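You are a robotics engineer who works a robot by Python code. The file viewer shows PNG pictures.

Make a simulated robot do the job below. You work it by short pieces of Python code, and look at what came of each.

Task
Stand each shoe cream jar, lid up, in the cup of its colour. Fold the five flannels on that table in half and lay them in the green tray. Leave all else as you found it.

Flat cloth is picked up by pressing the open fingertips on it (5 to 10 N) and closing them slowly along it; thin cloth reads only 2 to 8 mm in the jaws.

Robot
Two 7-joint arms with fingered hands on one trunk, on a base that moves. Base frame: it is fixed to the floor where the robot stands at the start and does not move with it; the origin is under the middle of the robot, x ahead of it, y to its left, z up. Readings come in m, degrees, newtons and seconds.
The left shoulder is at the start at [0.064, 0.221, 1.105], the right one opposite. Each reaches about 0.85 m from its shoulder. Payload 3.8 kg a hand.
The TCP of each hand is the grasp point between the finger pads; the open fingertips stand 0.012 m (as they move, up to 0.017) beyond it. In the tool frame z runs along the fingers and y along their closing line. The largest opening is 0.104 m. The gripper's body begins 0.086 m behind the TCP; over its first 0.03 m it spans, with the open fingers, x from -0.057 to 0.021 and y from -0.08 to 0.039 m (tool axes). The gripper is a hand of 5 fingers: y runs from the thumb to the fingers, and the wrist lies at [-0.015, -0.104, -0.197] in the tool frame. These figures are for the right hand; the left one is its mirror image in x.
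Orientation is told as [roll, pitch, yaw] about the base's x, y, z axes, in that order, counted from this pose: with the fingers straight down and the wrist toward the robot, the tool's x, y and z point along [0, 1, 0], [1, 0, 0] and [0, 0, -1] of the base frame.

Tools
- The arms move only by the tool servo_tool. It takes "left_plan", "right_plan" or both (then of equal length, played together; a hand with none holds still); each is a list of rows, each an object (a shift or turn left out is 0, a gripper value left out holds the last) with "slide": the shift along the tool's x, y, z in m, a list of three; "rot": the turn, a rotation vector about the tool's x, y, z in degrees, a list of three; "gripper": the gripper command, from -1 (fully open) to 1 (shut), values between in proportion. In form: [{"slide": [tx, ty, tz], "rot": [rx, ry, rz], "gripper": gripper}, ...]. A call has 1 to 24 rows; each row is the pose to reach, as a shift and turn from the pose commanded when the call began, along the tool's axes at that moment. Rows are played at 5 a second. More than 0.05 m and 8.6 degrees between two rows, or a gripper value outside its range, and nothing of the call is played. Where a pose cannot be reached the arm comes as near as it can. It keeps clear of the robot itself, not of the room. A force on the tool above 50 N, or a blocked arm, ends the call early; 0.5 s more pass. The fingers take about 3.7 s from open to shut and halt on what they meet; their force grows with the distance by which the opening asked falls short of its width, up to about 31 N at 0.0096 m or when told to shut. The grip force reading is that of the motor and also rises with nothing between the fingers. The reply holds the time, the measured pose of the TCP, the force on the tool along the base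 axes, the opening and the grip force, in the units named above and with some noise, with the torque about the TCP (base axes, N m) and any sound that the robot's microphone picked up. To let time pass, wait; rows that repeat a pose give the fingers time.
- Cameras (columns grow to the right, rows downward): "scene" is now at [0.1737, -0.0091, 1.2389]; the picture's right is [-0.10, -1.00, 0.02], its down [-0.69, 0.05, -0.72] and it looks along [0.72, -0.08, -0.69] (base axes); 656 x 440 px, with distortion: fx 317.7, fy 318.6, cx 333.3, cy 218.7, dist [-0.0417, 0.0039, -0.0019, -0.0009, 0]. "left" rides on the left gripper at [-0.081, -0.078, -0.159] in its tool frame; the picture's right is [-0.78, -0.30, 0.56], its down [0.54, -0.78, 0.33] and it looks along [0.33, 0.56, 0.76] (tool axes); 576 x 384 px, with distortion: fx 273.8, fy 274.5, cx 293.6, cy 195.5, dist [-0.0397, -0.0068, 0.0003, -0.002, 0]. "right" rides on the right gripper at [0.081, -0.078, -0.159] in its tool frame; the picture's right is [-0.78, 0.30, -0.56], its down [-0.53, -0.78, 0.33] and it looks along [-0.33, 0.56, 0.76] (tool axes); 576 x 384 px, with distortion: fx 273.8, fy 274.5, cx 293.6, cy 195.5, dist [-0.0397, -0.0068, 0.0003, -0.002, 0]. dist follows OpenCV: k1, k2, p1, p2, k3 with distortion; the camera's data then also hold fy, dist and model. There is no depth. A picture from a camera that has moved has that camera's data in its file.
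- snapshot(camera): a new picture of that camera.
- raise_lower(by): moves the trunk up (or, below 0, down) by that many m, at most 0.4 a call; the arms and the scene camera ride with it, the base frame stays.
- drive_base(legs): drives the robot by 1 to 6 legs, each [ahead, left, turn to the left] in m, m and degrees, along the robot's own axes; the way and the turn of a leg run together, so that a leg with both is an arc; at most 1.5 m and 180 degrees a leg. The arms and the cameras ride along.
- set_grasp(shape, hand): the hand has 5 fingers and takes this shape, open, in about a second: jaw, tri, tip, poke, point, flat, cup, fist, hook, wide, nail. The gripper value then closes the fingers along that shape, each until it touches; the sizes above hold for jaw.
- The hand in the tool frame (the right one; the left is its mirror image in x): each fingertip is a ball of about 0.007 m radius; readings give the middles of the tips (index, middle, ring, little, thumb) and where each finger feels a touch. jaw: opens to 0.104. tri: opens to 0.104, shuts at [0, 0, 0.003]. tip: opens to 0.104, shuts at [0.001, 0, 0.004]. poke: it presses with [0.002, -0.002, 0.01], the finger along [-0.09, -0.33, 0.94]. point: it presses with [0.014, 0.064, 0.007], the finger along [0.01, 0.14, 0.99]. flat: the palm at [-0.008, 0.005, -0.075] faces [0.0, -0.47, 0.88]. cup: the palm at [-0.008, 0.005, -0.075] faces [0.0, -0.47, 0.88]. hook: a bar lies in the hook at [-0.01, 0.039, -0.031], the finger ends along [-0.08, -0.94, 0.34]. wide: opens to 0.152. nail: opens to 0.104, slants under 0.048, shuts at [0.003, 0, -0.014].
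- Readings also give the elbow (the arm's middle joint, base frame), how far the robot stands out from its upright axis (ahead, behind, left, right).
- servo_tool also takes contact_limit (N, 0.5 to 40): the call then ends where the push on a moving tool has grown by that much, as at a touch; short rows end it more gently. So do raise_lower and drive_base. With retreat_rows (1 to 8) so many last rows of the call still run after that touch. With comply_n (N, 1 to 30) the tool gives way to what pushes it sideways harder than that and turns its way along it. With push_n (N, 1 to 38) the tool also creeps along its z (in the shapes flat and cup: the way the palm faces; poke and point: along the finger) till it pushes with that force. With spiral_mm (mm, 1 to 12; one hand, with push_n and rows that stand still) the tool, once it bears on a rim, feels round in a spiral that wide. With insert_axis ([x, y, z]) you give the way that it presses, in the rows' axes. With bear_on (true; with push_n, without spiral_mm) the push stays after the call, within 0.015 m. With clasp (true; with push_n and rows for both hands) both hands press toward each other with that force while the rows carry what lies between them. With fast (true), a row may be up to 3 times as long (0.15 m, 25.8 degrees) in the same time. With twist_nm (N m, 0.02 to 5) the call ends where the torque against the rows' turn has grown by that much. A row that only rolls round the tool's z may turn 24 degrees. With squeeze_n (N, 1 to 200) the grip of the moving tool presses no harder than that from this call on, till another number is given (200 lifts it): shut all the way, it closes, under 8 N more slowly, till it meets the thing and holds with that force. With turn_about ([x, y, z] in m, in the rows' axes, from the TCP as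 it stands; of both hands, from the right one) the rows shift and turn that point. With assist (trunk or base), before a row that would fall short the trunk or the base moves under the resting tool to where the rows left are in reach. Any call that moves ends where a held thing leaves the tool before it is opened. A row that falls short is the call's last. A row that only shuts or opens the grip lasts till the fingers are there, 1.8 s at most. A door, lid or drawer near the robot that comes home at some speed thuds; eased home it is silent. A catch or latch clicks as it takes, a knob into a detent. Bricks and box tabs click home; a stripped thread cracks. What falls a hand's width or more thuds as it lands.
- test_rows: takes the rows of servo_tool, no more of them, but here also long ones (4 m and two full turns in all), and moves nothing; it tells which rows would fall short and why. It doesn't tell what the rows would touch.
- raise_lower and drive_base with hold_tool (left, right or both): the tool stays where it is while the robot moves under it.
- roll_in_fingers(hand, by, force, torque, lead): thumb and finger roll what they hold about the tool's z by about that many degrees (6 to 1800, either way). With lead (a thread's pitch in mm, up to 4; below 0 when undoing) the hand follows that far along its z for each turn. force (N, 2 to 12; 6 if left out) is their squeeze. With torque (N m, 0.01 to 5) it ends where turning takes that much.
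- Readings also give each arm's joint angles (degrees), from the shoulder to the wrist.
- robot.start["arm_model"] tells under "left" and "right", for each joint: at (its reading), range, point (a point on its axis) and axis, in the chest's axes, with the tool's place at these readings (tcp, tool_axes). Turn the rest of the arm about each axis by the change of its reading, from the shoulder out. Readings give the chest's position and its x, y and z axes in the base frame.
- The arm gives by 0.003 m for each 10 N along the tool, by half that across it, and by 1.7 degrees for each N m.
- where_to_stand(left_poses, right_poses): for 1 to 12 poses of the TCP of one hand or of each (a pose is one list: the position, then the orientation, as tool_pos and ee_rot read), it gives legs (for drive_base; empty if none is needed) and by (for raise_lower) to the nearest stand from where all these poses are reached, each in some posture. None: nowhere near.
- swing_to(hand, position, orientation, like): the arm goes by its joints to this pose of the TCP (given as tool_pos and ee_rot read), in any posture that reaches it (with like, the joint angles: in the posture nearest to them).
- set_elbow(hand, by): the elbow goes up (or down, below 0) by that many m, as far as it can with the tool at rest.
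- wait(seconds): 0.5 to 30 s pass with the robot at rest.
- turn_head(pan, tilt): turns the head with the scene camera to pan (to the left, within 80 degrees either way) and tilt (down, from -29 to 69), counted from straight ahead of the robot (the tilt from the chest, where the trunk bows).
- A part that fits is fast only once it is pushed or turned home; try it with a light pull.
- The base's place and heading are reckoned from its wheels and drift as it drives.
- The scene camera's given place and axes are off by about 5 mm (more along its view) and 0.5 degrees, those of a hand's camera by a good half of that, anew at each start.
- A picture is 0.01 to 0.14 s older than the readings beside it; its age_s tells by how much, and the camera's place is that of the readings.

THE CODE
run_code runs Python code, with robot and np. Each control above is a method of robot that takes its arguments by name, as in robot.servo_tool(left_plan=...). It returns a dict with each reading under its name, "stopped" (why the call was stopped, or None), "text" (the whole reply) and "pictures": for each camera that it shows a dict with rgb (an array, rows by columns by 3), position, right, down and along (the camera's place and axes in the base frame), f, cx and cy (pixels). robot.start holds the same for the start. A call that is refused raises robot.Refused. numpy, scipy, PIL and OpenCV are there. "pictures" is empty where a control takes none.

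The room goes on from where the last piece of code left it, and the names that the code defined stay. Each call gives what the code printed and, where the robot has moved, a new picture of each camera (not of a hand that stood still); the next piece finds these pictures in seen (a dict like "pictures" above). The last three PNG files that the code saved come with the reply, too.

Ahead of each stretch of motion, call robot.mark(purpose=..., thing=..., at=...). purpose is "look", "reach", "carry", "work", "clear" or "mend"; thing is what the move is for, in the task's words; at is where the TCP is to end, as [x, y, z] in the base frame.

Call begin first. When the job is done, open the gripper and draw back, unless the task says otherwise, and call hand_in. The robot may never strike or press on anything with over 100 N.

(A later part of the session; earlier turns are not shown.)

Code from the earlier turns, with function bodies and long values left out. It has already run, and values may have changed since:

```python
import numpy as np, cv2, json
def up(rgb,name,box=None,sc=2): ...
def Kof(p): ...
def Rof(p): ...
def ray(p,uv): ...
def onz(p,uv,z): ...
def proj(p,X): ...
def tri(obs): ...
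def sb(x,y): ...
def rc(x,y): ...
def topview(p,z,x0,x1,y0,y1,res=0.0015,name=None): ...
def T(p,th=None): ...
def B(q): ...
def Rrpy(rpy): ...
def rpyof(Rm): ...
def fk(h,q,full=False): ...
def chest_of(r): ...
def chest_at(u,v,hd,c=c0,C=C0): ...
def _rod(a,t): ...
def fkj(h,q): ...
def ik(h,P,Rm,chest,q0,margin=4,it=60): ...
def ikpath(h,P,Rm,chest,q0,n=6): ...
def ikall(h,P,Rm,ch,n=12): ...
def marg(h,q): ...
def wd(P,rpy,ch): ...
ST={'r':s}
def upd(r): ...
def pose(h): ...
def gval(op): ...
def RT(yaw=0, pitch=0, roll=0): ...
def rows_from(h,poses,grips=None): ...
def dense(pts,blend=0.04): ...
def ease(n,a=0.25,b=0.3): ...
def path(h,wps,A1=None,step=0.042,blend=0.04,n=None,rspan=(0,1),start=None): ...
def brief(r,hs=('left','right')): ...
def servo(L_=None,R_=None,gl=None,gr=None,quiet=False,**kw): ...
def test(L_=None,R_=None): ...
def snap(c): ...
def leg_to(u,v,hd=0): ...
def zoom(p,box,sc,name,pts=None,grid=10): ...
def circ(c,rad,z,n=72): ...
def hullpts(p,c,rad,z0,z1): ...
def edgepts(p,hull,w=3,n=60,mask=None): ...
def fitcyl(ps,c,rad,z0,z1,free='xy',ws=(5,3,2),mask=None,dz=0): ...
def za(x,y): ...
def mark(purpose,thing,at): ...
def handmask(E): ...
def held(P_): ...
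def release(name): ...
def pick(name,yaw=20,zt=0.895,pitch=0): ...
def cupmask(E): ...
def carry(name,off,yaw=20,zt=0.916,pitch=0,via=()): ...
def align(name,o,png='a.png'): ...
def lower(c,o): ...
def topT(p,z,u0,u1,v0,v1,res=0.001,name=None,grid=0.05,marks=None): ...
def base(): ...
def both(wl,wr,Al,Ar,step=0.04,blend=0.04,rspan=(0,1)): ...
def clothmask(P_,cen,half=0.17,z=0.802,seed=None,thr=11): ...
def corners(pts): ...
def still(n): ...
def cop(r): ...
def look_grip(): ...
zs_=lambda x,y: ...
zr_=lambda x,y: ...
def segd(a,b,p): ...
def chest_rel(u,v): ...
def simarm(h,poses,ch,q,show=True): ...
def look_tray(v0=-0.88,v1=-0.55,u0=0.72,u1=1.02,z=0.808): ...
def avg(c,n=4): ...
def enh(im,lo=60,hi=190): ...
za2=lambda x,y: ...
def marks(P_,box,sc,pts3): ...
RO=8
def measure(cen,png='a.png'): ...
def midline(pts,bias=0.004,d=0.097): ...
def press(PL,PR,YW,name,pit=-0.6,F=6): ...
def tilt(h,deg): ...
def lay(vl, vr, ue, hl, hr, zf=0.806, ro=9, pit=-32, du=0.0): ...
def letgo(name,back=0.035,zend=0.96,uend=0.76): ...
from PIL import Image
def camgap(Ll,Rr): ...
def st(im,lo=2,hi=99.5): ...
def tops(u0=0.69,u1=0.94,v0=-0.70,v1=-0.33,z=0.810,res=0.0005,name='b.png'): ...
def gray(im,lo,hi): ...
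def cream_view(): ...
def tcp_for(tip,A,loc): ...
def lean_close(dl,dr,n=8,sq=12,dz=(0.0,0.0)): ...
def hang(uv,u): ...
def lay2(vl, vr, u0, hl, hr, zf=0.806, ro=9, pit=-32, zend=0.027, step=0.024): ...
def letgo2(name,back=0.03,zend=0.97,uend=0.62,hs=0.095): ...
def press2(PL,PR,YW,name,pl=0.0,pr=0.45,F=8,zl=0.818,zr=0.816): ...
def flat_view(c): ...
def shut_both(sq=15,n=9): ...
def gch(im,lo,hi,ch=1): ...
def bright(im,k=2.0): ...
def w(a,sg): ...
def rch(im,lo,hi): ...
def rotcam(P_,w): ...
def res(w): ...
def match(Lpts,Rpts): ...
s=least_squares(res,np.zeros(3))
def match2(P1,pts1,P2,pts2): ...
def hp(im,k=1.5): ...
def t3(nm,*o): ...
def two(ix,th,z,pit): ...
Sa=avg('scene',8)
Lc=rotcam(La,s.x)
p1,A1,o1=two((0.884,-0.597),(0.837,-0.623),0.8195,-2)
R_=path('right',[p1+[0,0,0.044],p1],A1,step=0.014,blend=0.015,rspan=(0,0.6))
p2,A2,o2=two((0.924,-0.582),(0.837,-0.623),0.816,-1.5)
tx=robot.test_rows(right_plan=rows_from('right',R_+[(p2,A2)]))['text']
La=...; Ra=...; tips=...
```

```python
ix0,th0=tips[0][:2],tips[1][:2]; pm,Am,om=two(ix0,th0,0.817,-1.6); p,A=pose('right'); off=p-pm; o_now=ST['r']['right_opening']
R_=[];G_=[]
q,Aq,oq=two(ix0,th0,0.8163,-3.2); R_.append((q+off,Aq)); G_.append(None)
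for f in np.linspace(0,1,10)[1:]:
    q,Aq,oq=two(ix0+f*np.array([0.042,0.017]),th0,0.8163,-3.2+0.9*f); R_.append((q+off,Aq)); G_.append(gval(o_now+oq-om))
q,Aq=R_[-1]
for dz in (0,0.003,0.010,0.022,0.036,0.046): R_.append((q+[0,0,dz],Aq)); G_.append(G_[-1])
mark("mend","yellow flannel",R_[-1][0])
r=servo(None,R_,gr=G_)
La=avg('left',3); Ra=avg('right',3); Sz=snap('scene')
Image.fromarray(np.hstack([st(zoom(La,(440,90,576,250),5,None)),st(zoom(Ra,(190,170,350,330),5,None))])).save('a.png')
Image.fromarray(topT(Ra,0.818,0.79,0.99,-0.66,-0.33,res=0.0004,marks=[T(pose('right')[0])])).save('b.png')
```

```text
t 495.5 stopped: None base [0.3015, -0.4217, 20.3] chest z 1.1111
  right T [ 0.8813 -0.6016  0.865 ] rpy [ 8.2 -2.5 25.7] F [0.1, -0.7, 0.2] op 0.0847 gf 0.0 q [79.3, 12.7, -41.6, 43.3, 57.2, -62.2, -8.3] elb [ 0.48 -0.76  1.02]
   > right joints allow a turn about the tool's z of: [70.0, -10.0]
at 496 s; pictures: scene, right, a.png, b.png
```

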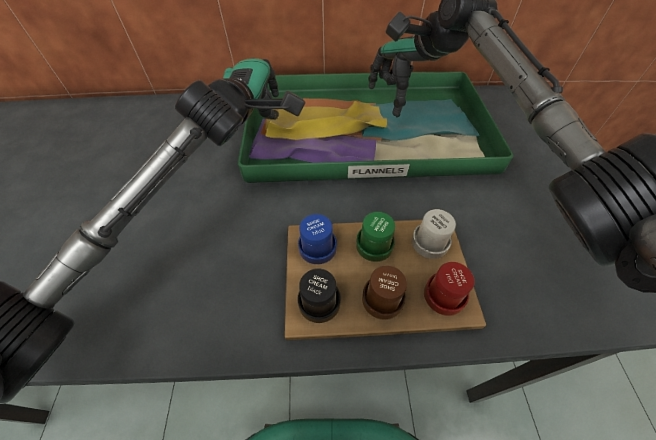

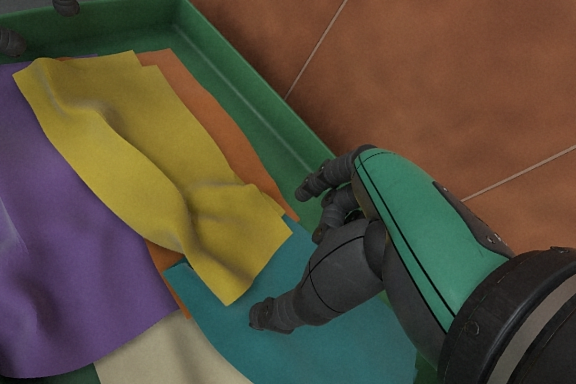

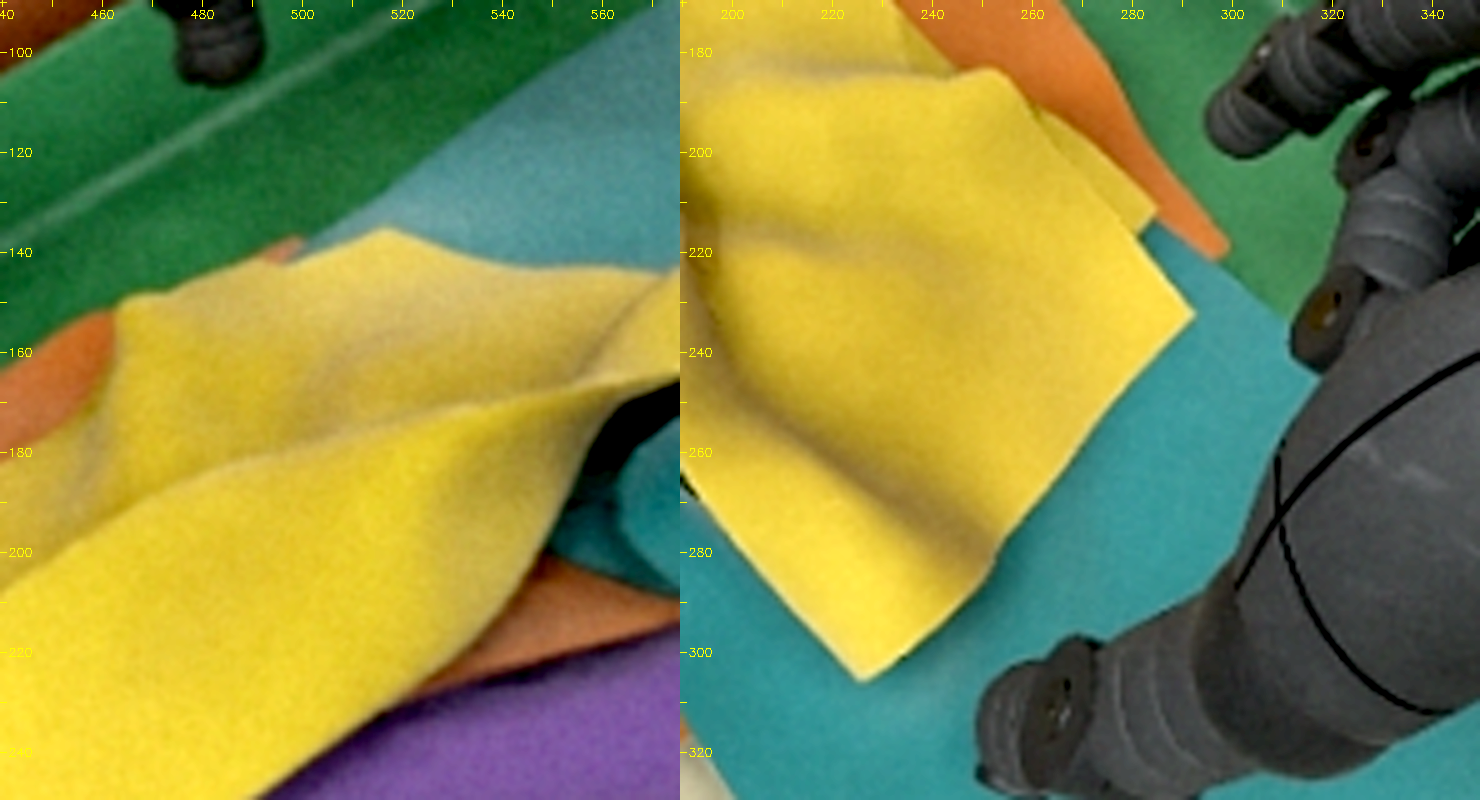

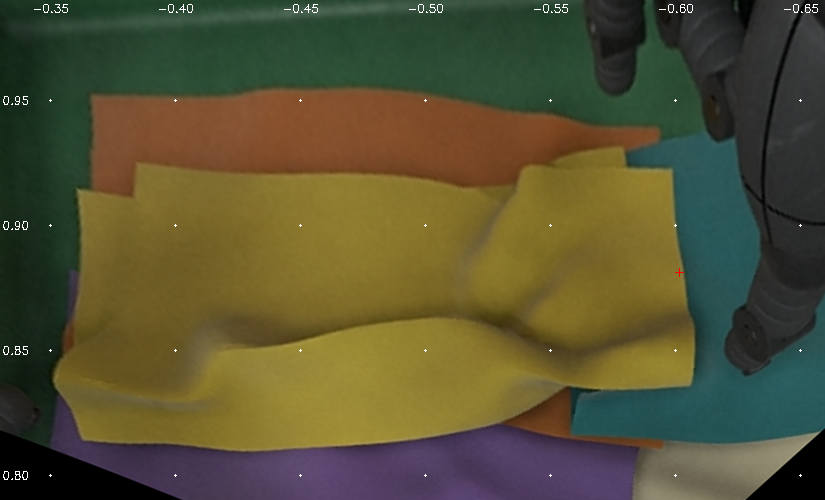

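```python
La=avg('left',6); Ra=avg('right',8); Sa=avg('scene',10)
Image.fromarray(hp(st(zoom(Sa,(235,65,520,190),5,None)),1.6)).save('a.png')
Image.fromarray(hp(st(zoom(Ra,(0,20,470,384),3,None)),1.6)).save('b.png')
Image.fromarray(hp(st(zoom(La,(270,100,576,384),4,None)),1.6)).save('c.png')
```

```text
at 496 s; pictures: a.png, b.png, c.png
```

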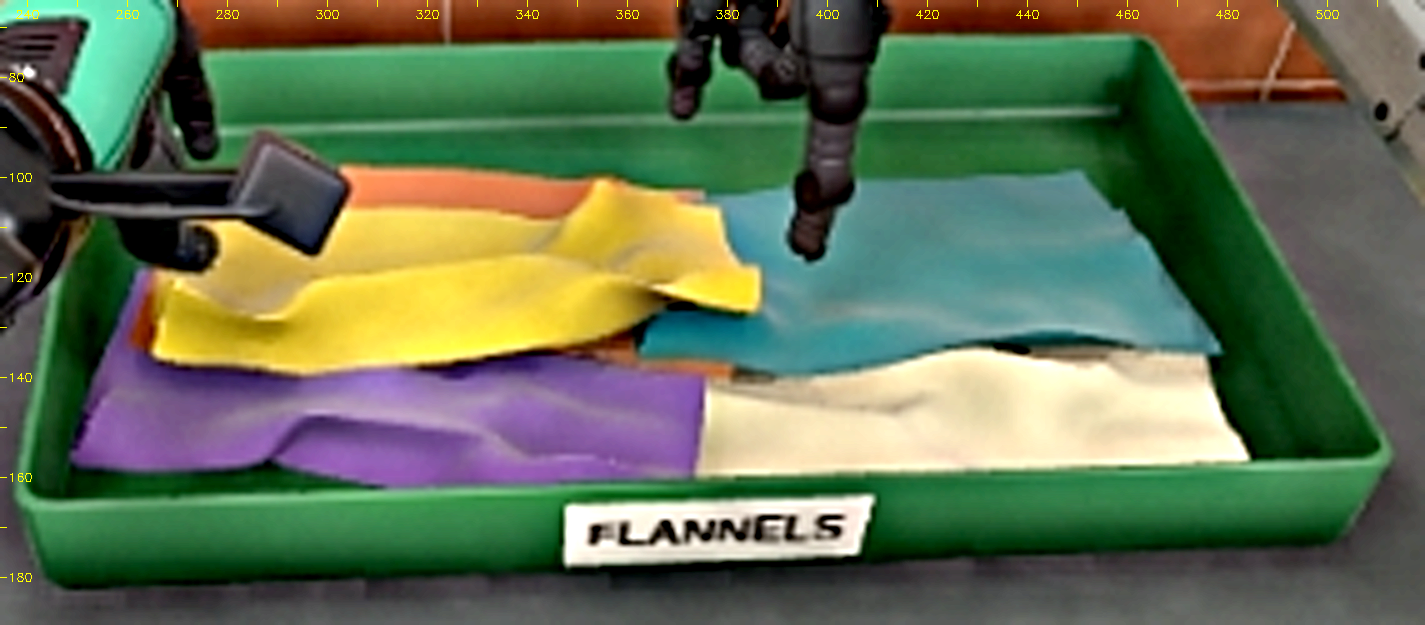

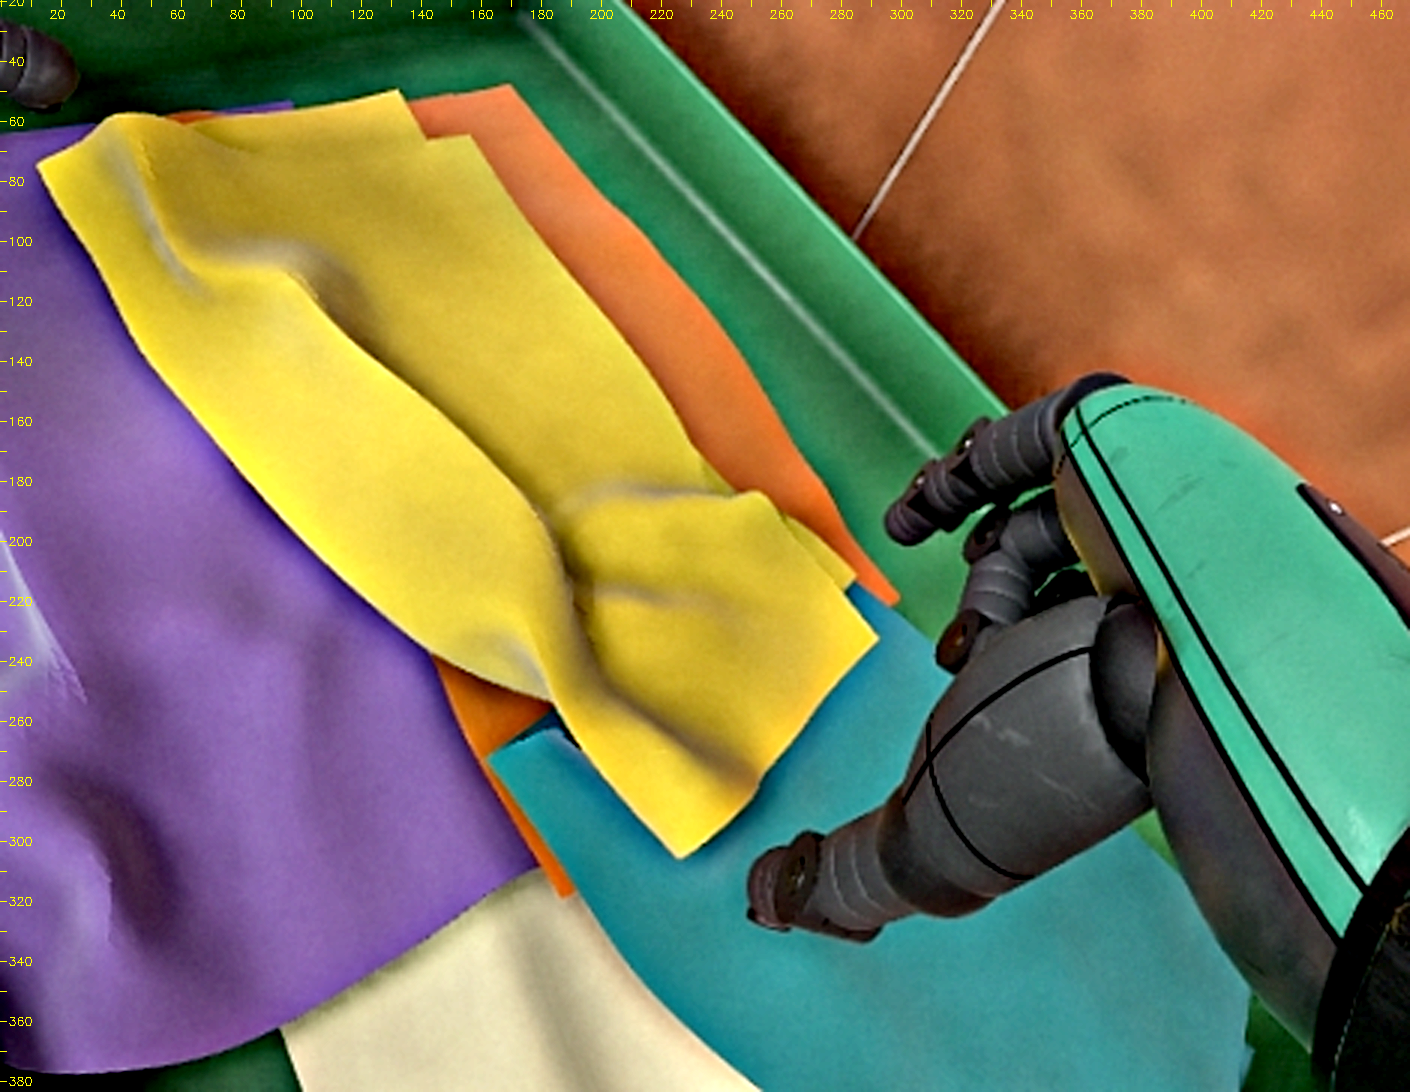

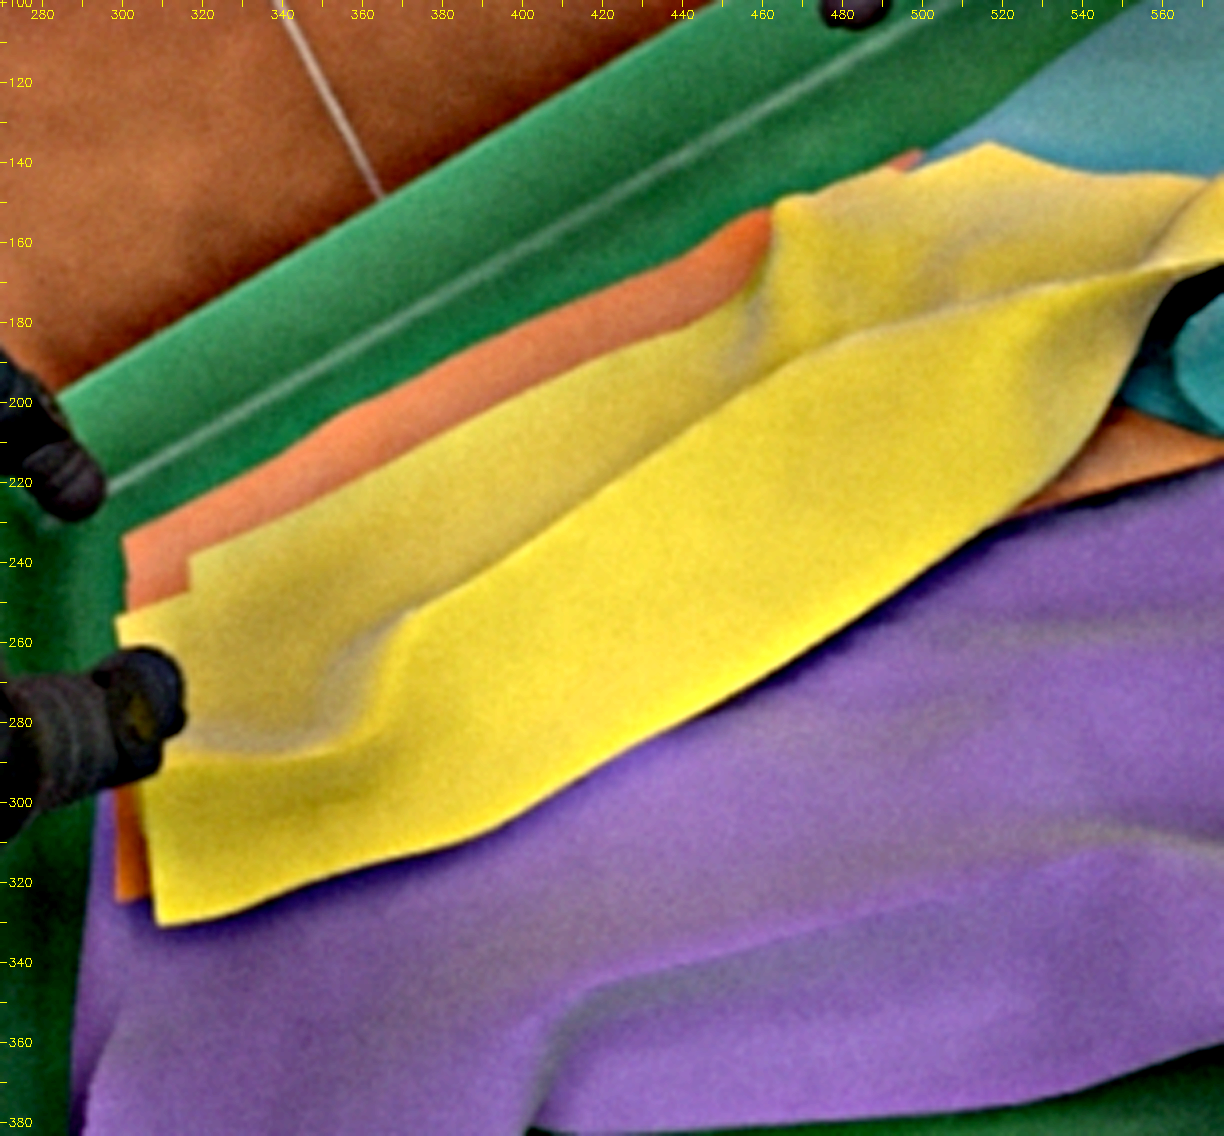

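```python
vm=base()[1]; a,b=T(pose('left')[0]),T(pose('right')[0])
mark("clear","yellow flannel",B([0.64,vm-0.21,0.99]))
Ll,Rr=both([B(a+[-0.02,0.005,0.06]),B([0.64,vm+0.21,0.99])],[B(b+[-0.025,-0.005,0.075]),B([0.64,vm-0.21,0.99])],RT(0,-18,-RO),RT(0,-18,RO),step=0.04,blend=0.04,rspan=(0.15,1))
tx=robot.test_rows(left_plan=rows_from('left',Ll),right_plan=rows_from('right',Rr))['text']; print(len(Ll),tx[:200],camgap(Ll,Rr)[:,0].min())
if tx.startswith('every'):
    r=servo(Ll,Rr,gl=[None]*2+[gval(0.085)]*(len(Ll)-2))
    Sa=avg('scene',10); La=avg('left',4); Ra=avg('right',4)
    Image.fromarray(st(zoom(Sa,(225,60,525,345),4,None))).save('a.png')
    Image.fromarray(st(topT(Sa,0.815,0.68,1.05,-0.87,-0.28,res=0.0005,marks=[]))).save('b.png')
```

```text
11 every row is in reach
left fingertips at the last pose, as now bent (base frame): [[0.72, -0.046, 0.992], [0.679, -0.045, 1.031], [0.668, -0.029, 1.037], [0.661, -0.018, 1.04], [0.682, -0.059, 0.98]]
 0.17844184584783473
t 498.2 stopped: None base [0.3015, -0.4217, 20.3] chest z 1.112
  left T [ 0.6397 -0.2892  0.9898] rpy [ -8.2 -18.1   0.2] F [0.9, 0.3, -0.8] op 0.0844 gf 0.1 q [36.4, 58.9, -12.3, 137.2, 43.2, -79.0, 49.2] elb [ 0.29 -0.03  0.98]
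  right T [ 0.639  -0.7089  0.9899] rpy [  7.9 -18.    0.1] F [0.6, -0.5, 0.4] op 0.0847 gf 0.1 q [40.2, 65.8, -17.4, 137.6, 45.5, -75.2, 54.1] elb [ 0.29 -0.98  1.01]
   > left joints allow a turn about the tool's z of: [220.0, -110.0]
   > right joints allow a turn about the tool's z of: [110.0, -220.0]
at 498 s; pictures: scene, right, left, a.png, b.png
```

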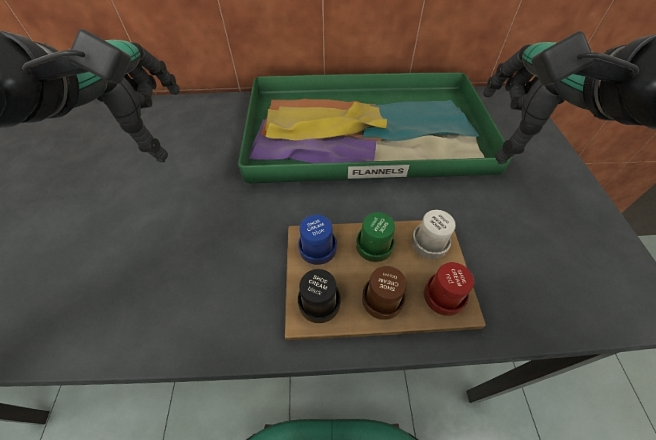

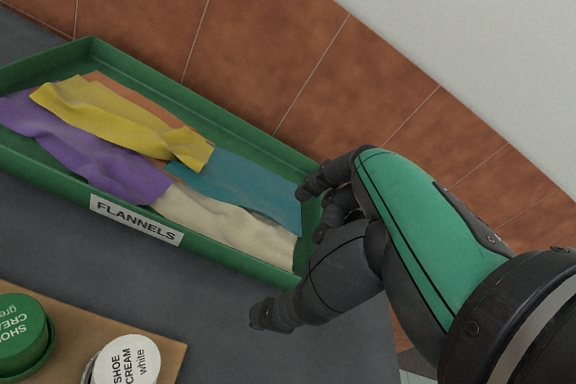

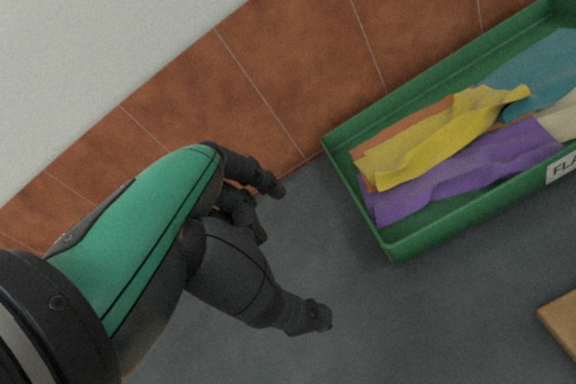

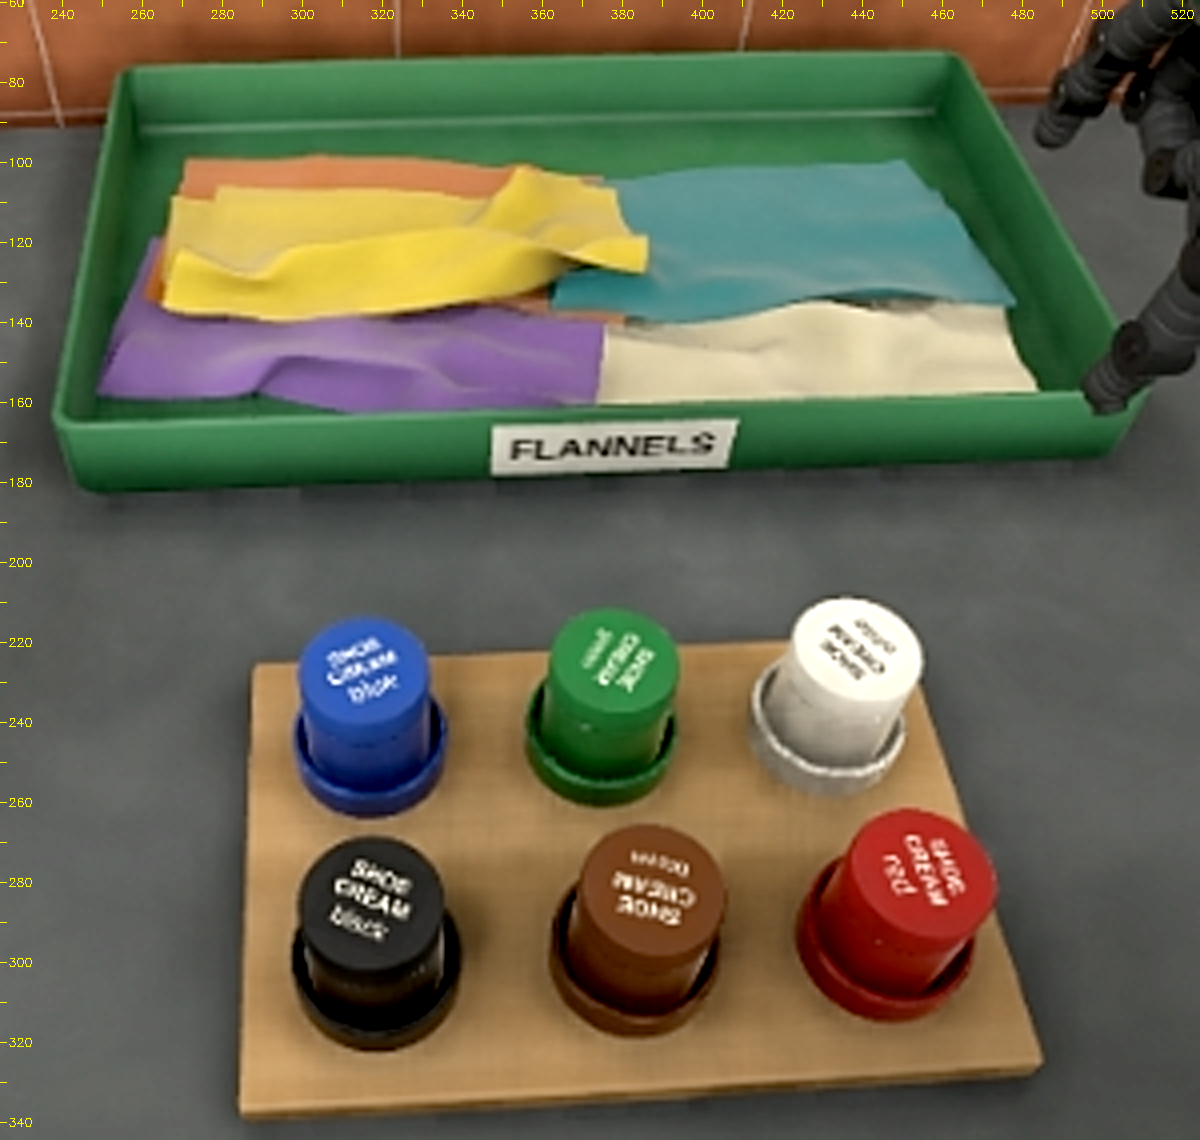

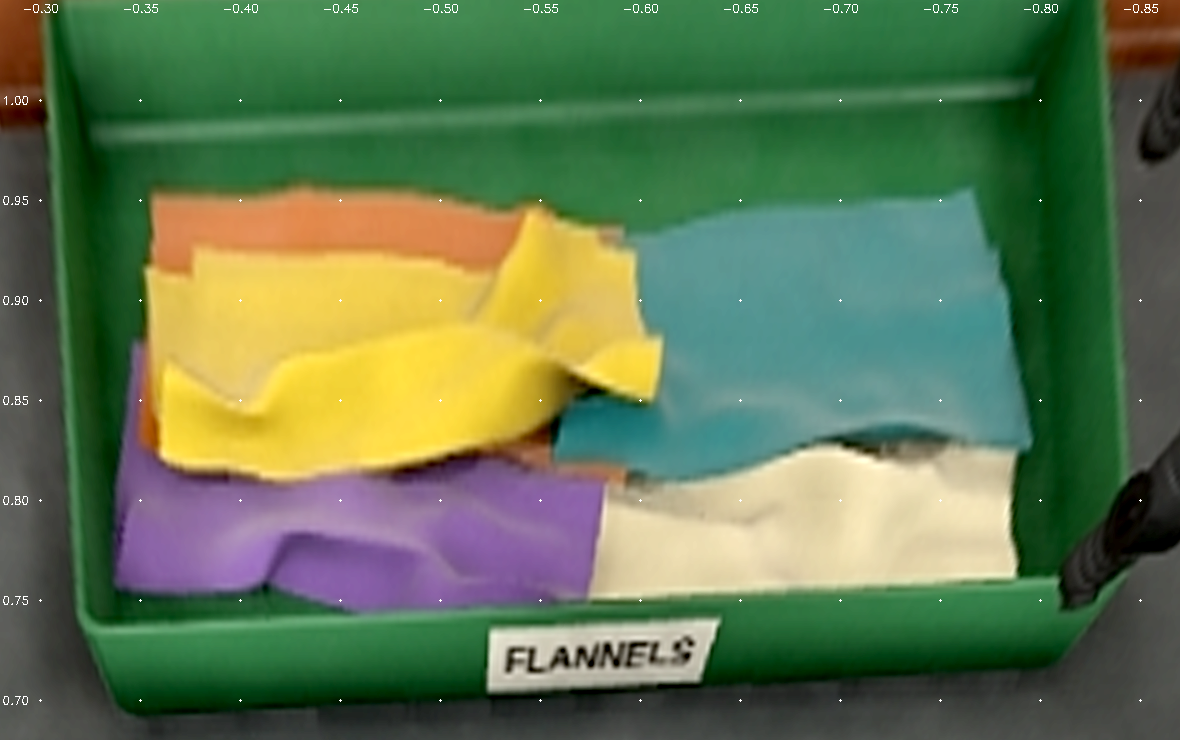

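```python
Ra=avg('right',10); La=avg('left',10)
Image.fromarray(hp(st(zoom(Ra,(0,50,330,300),4,None)),1.4)).save('a.png')
Image.fromarray(hp(st(zoom(La,(330,10,576,260),5,None)),1.4)).save('b.png')
```

```text
at 498 s; pictures: a.png, b.png
```

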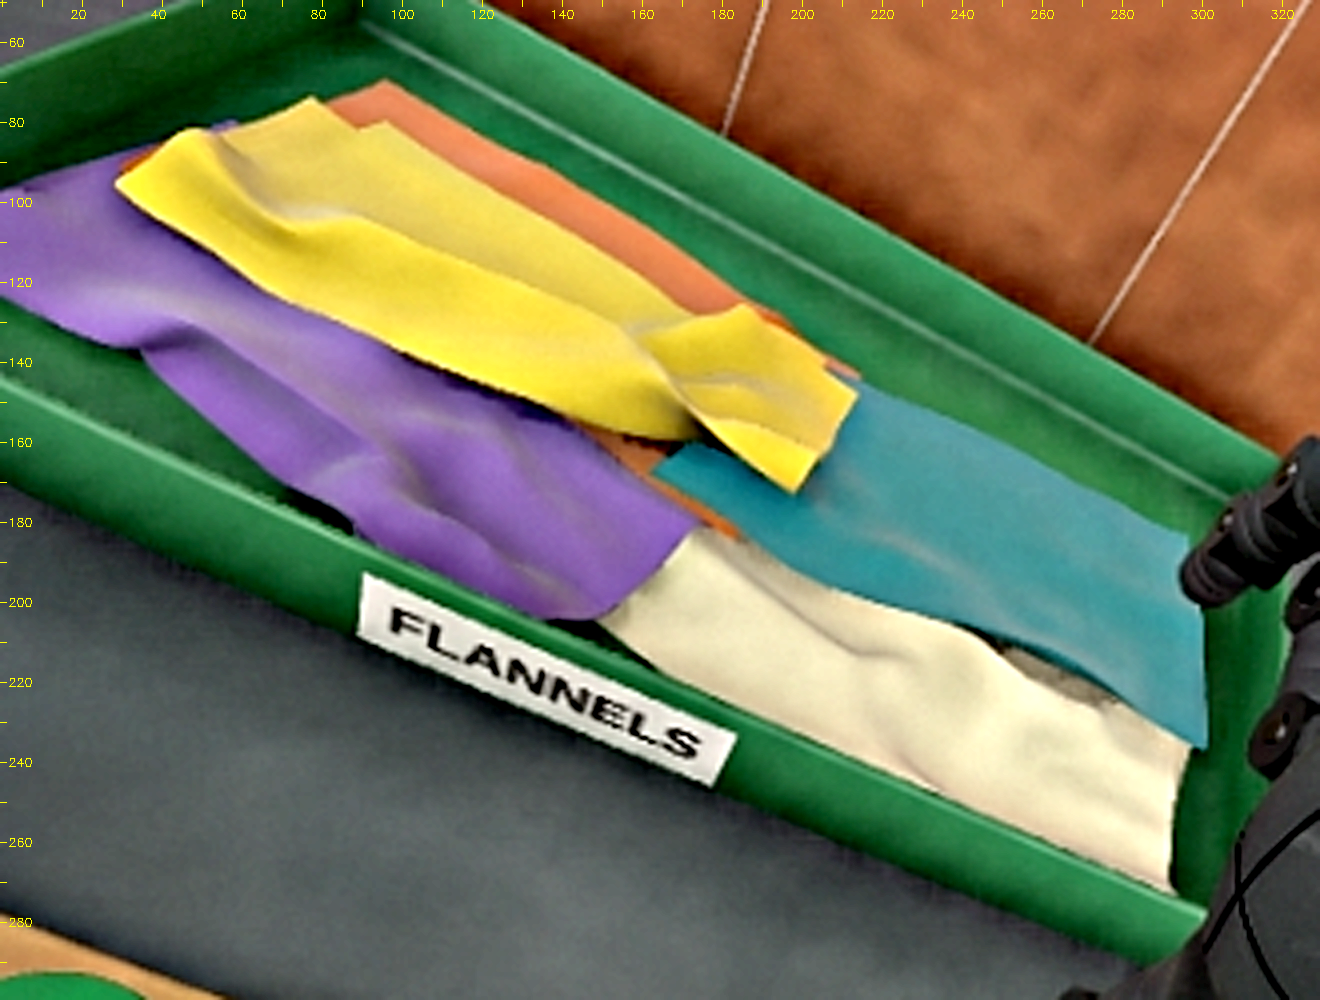

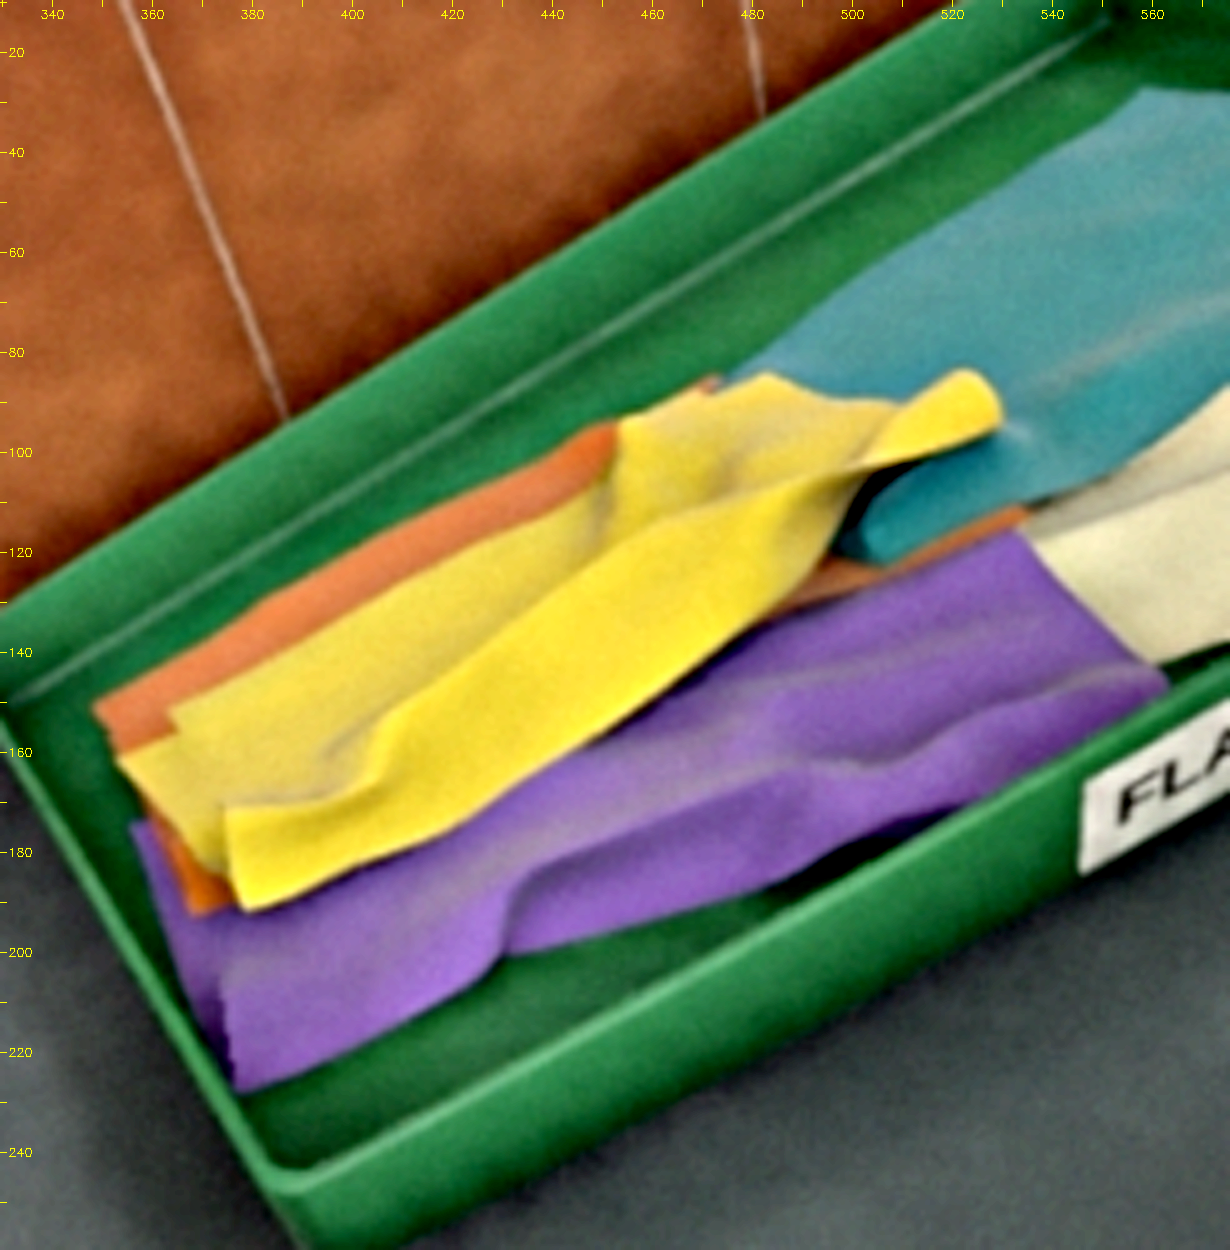

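Request:
hand_in()

```text
Handed in.
```

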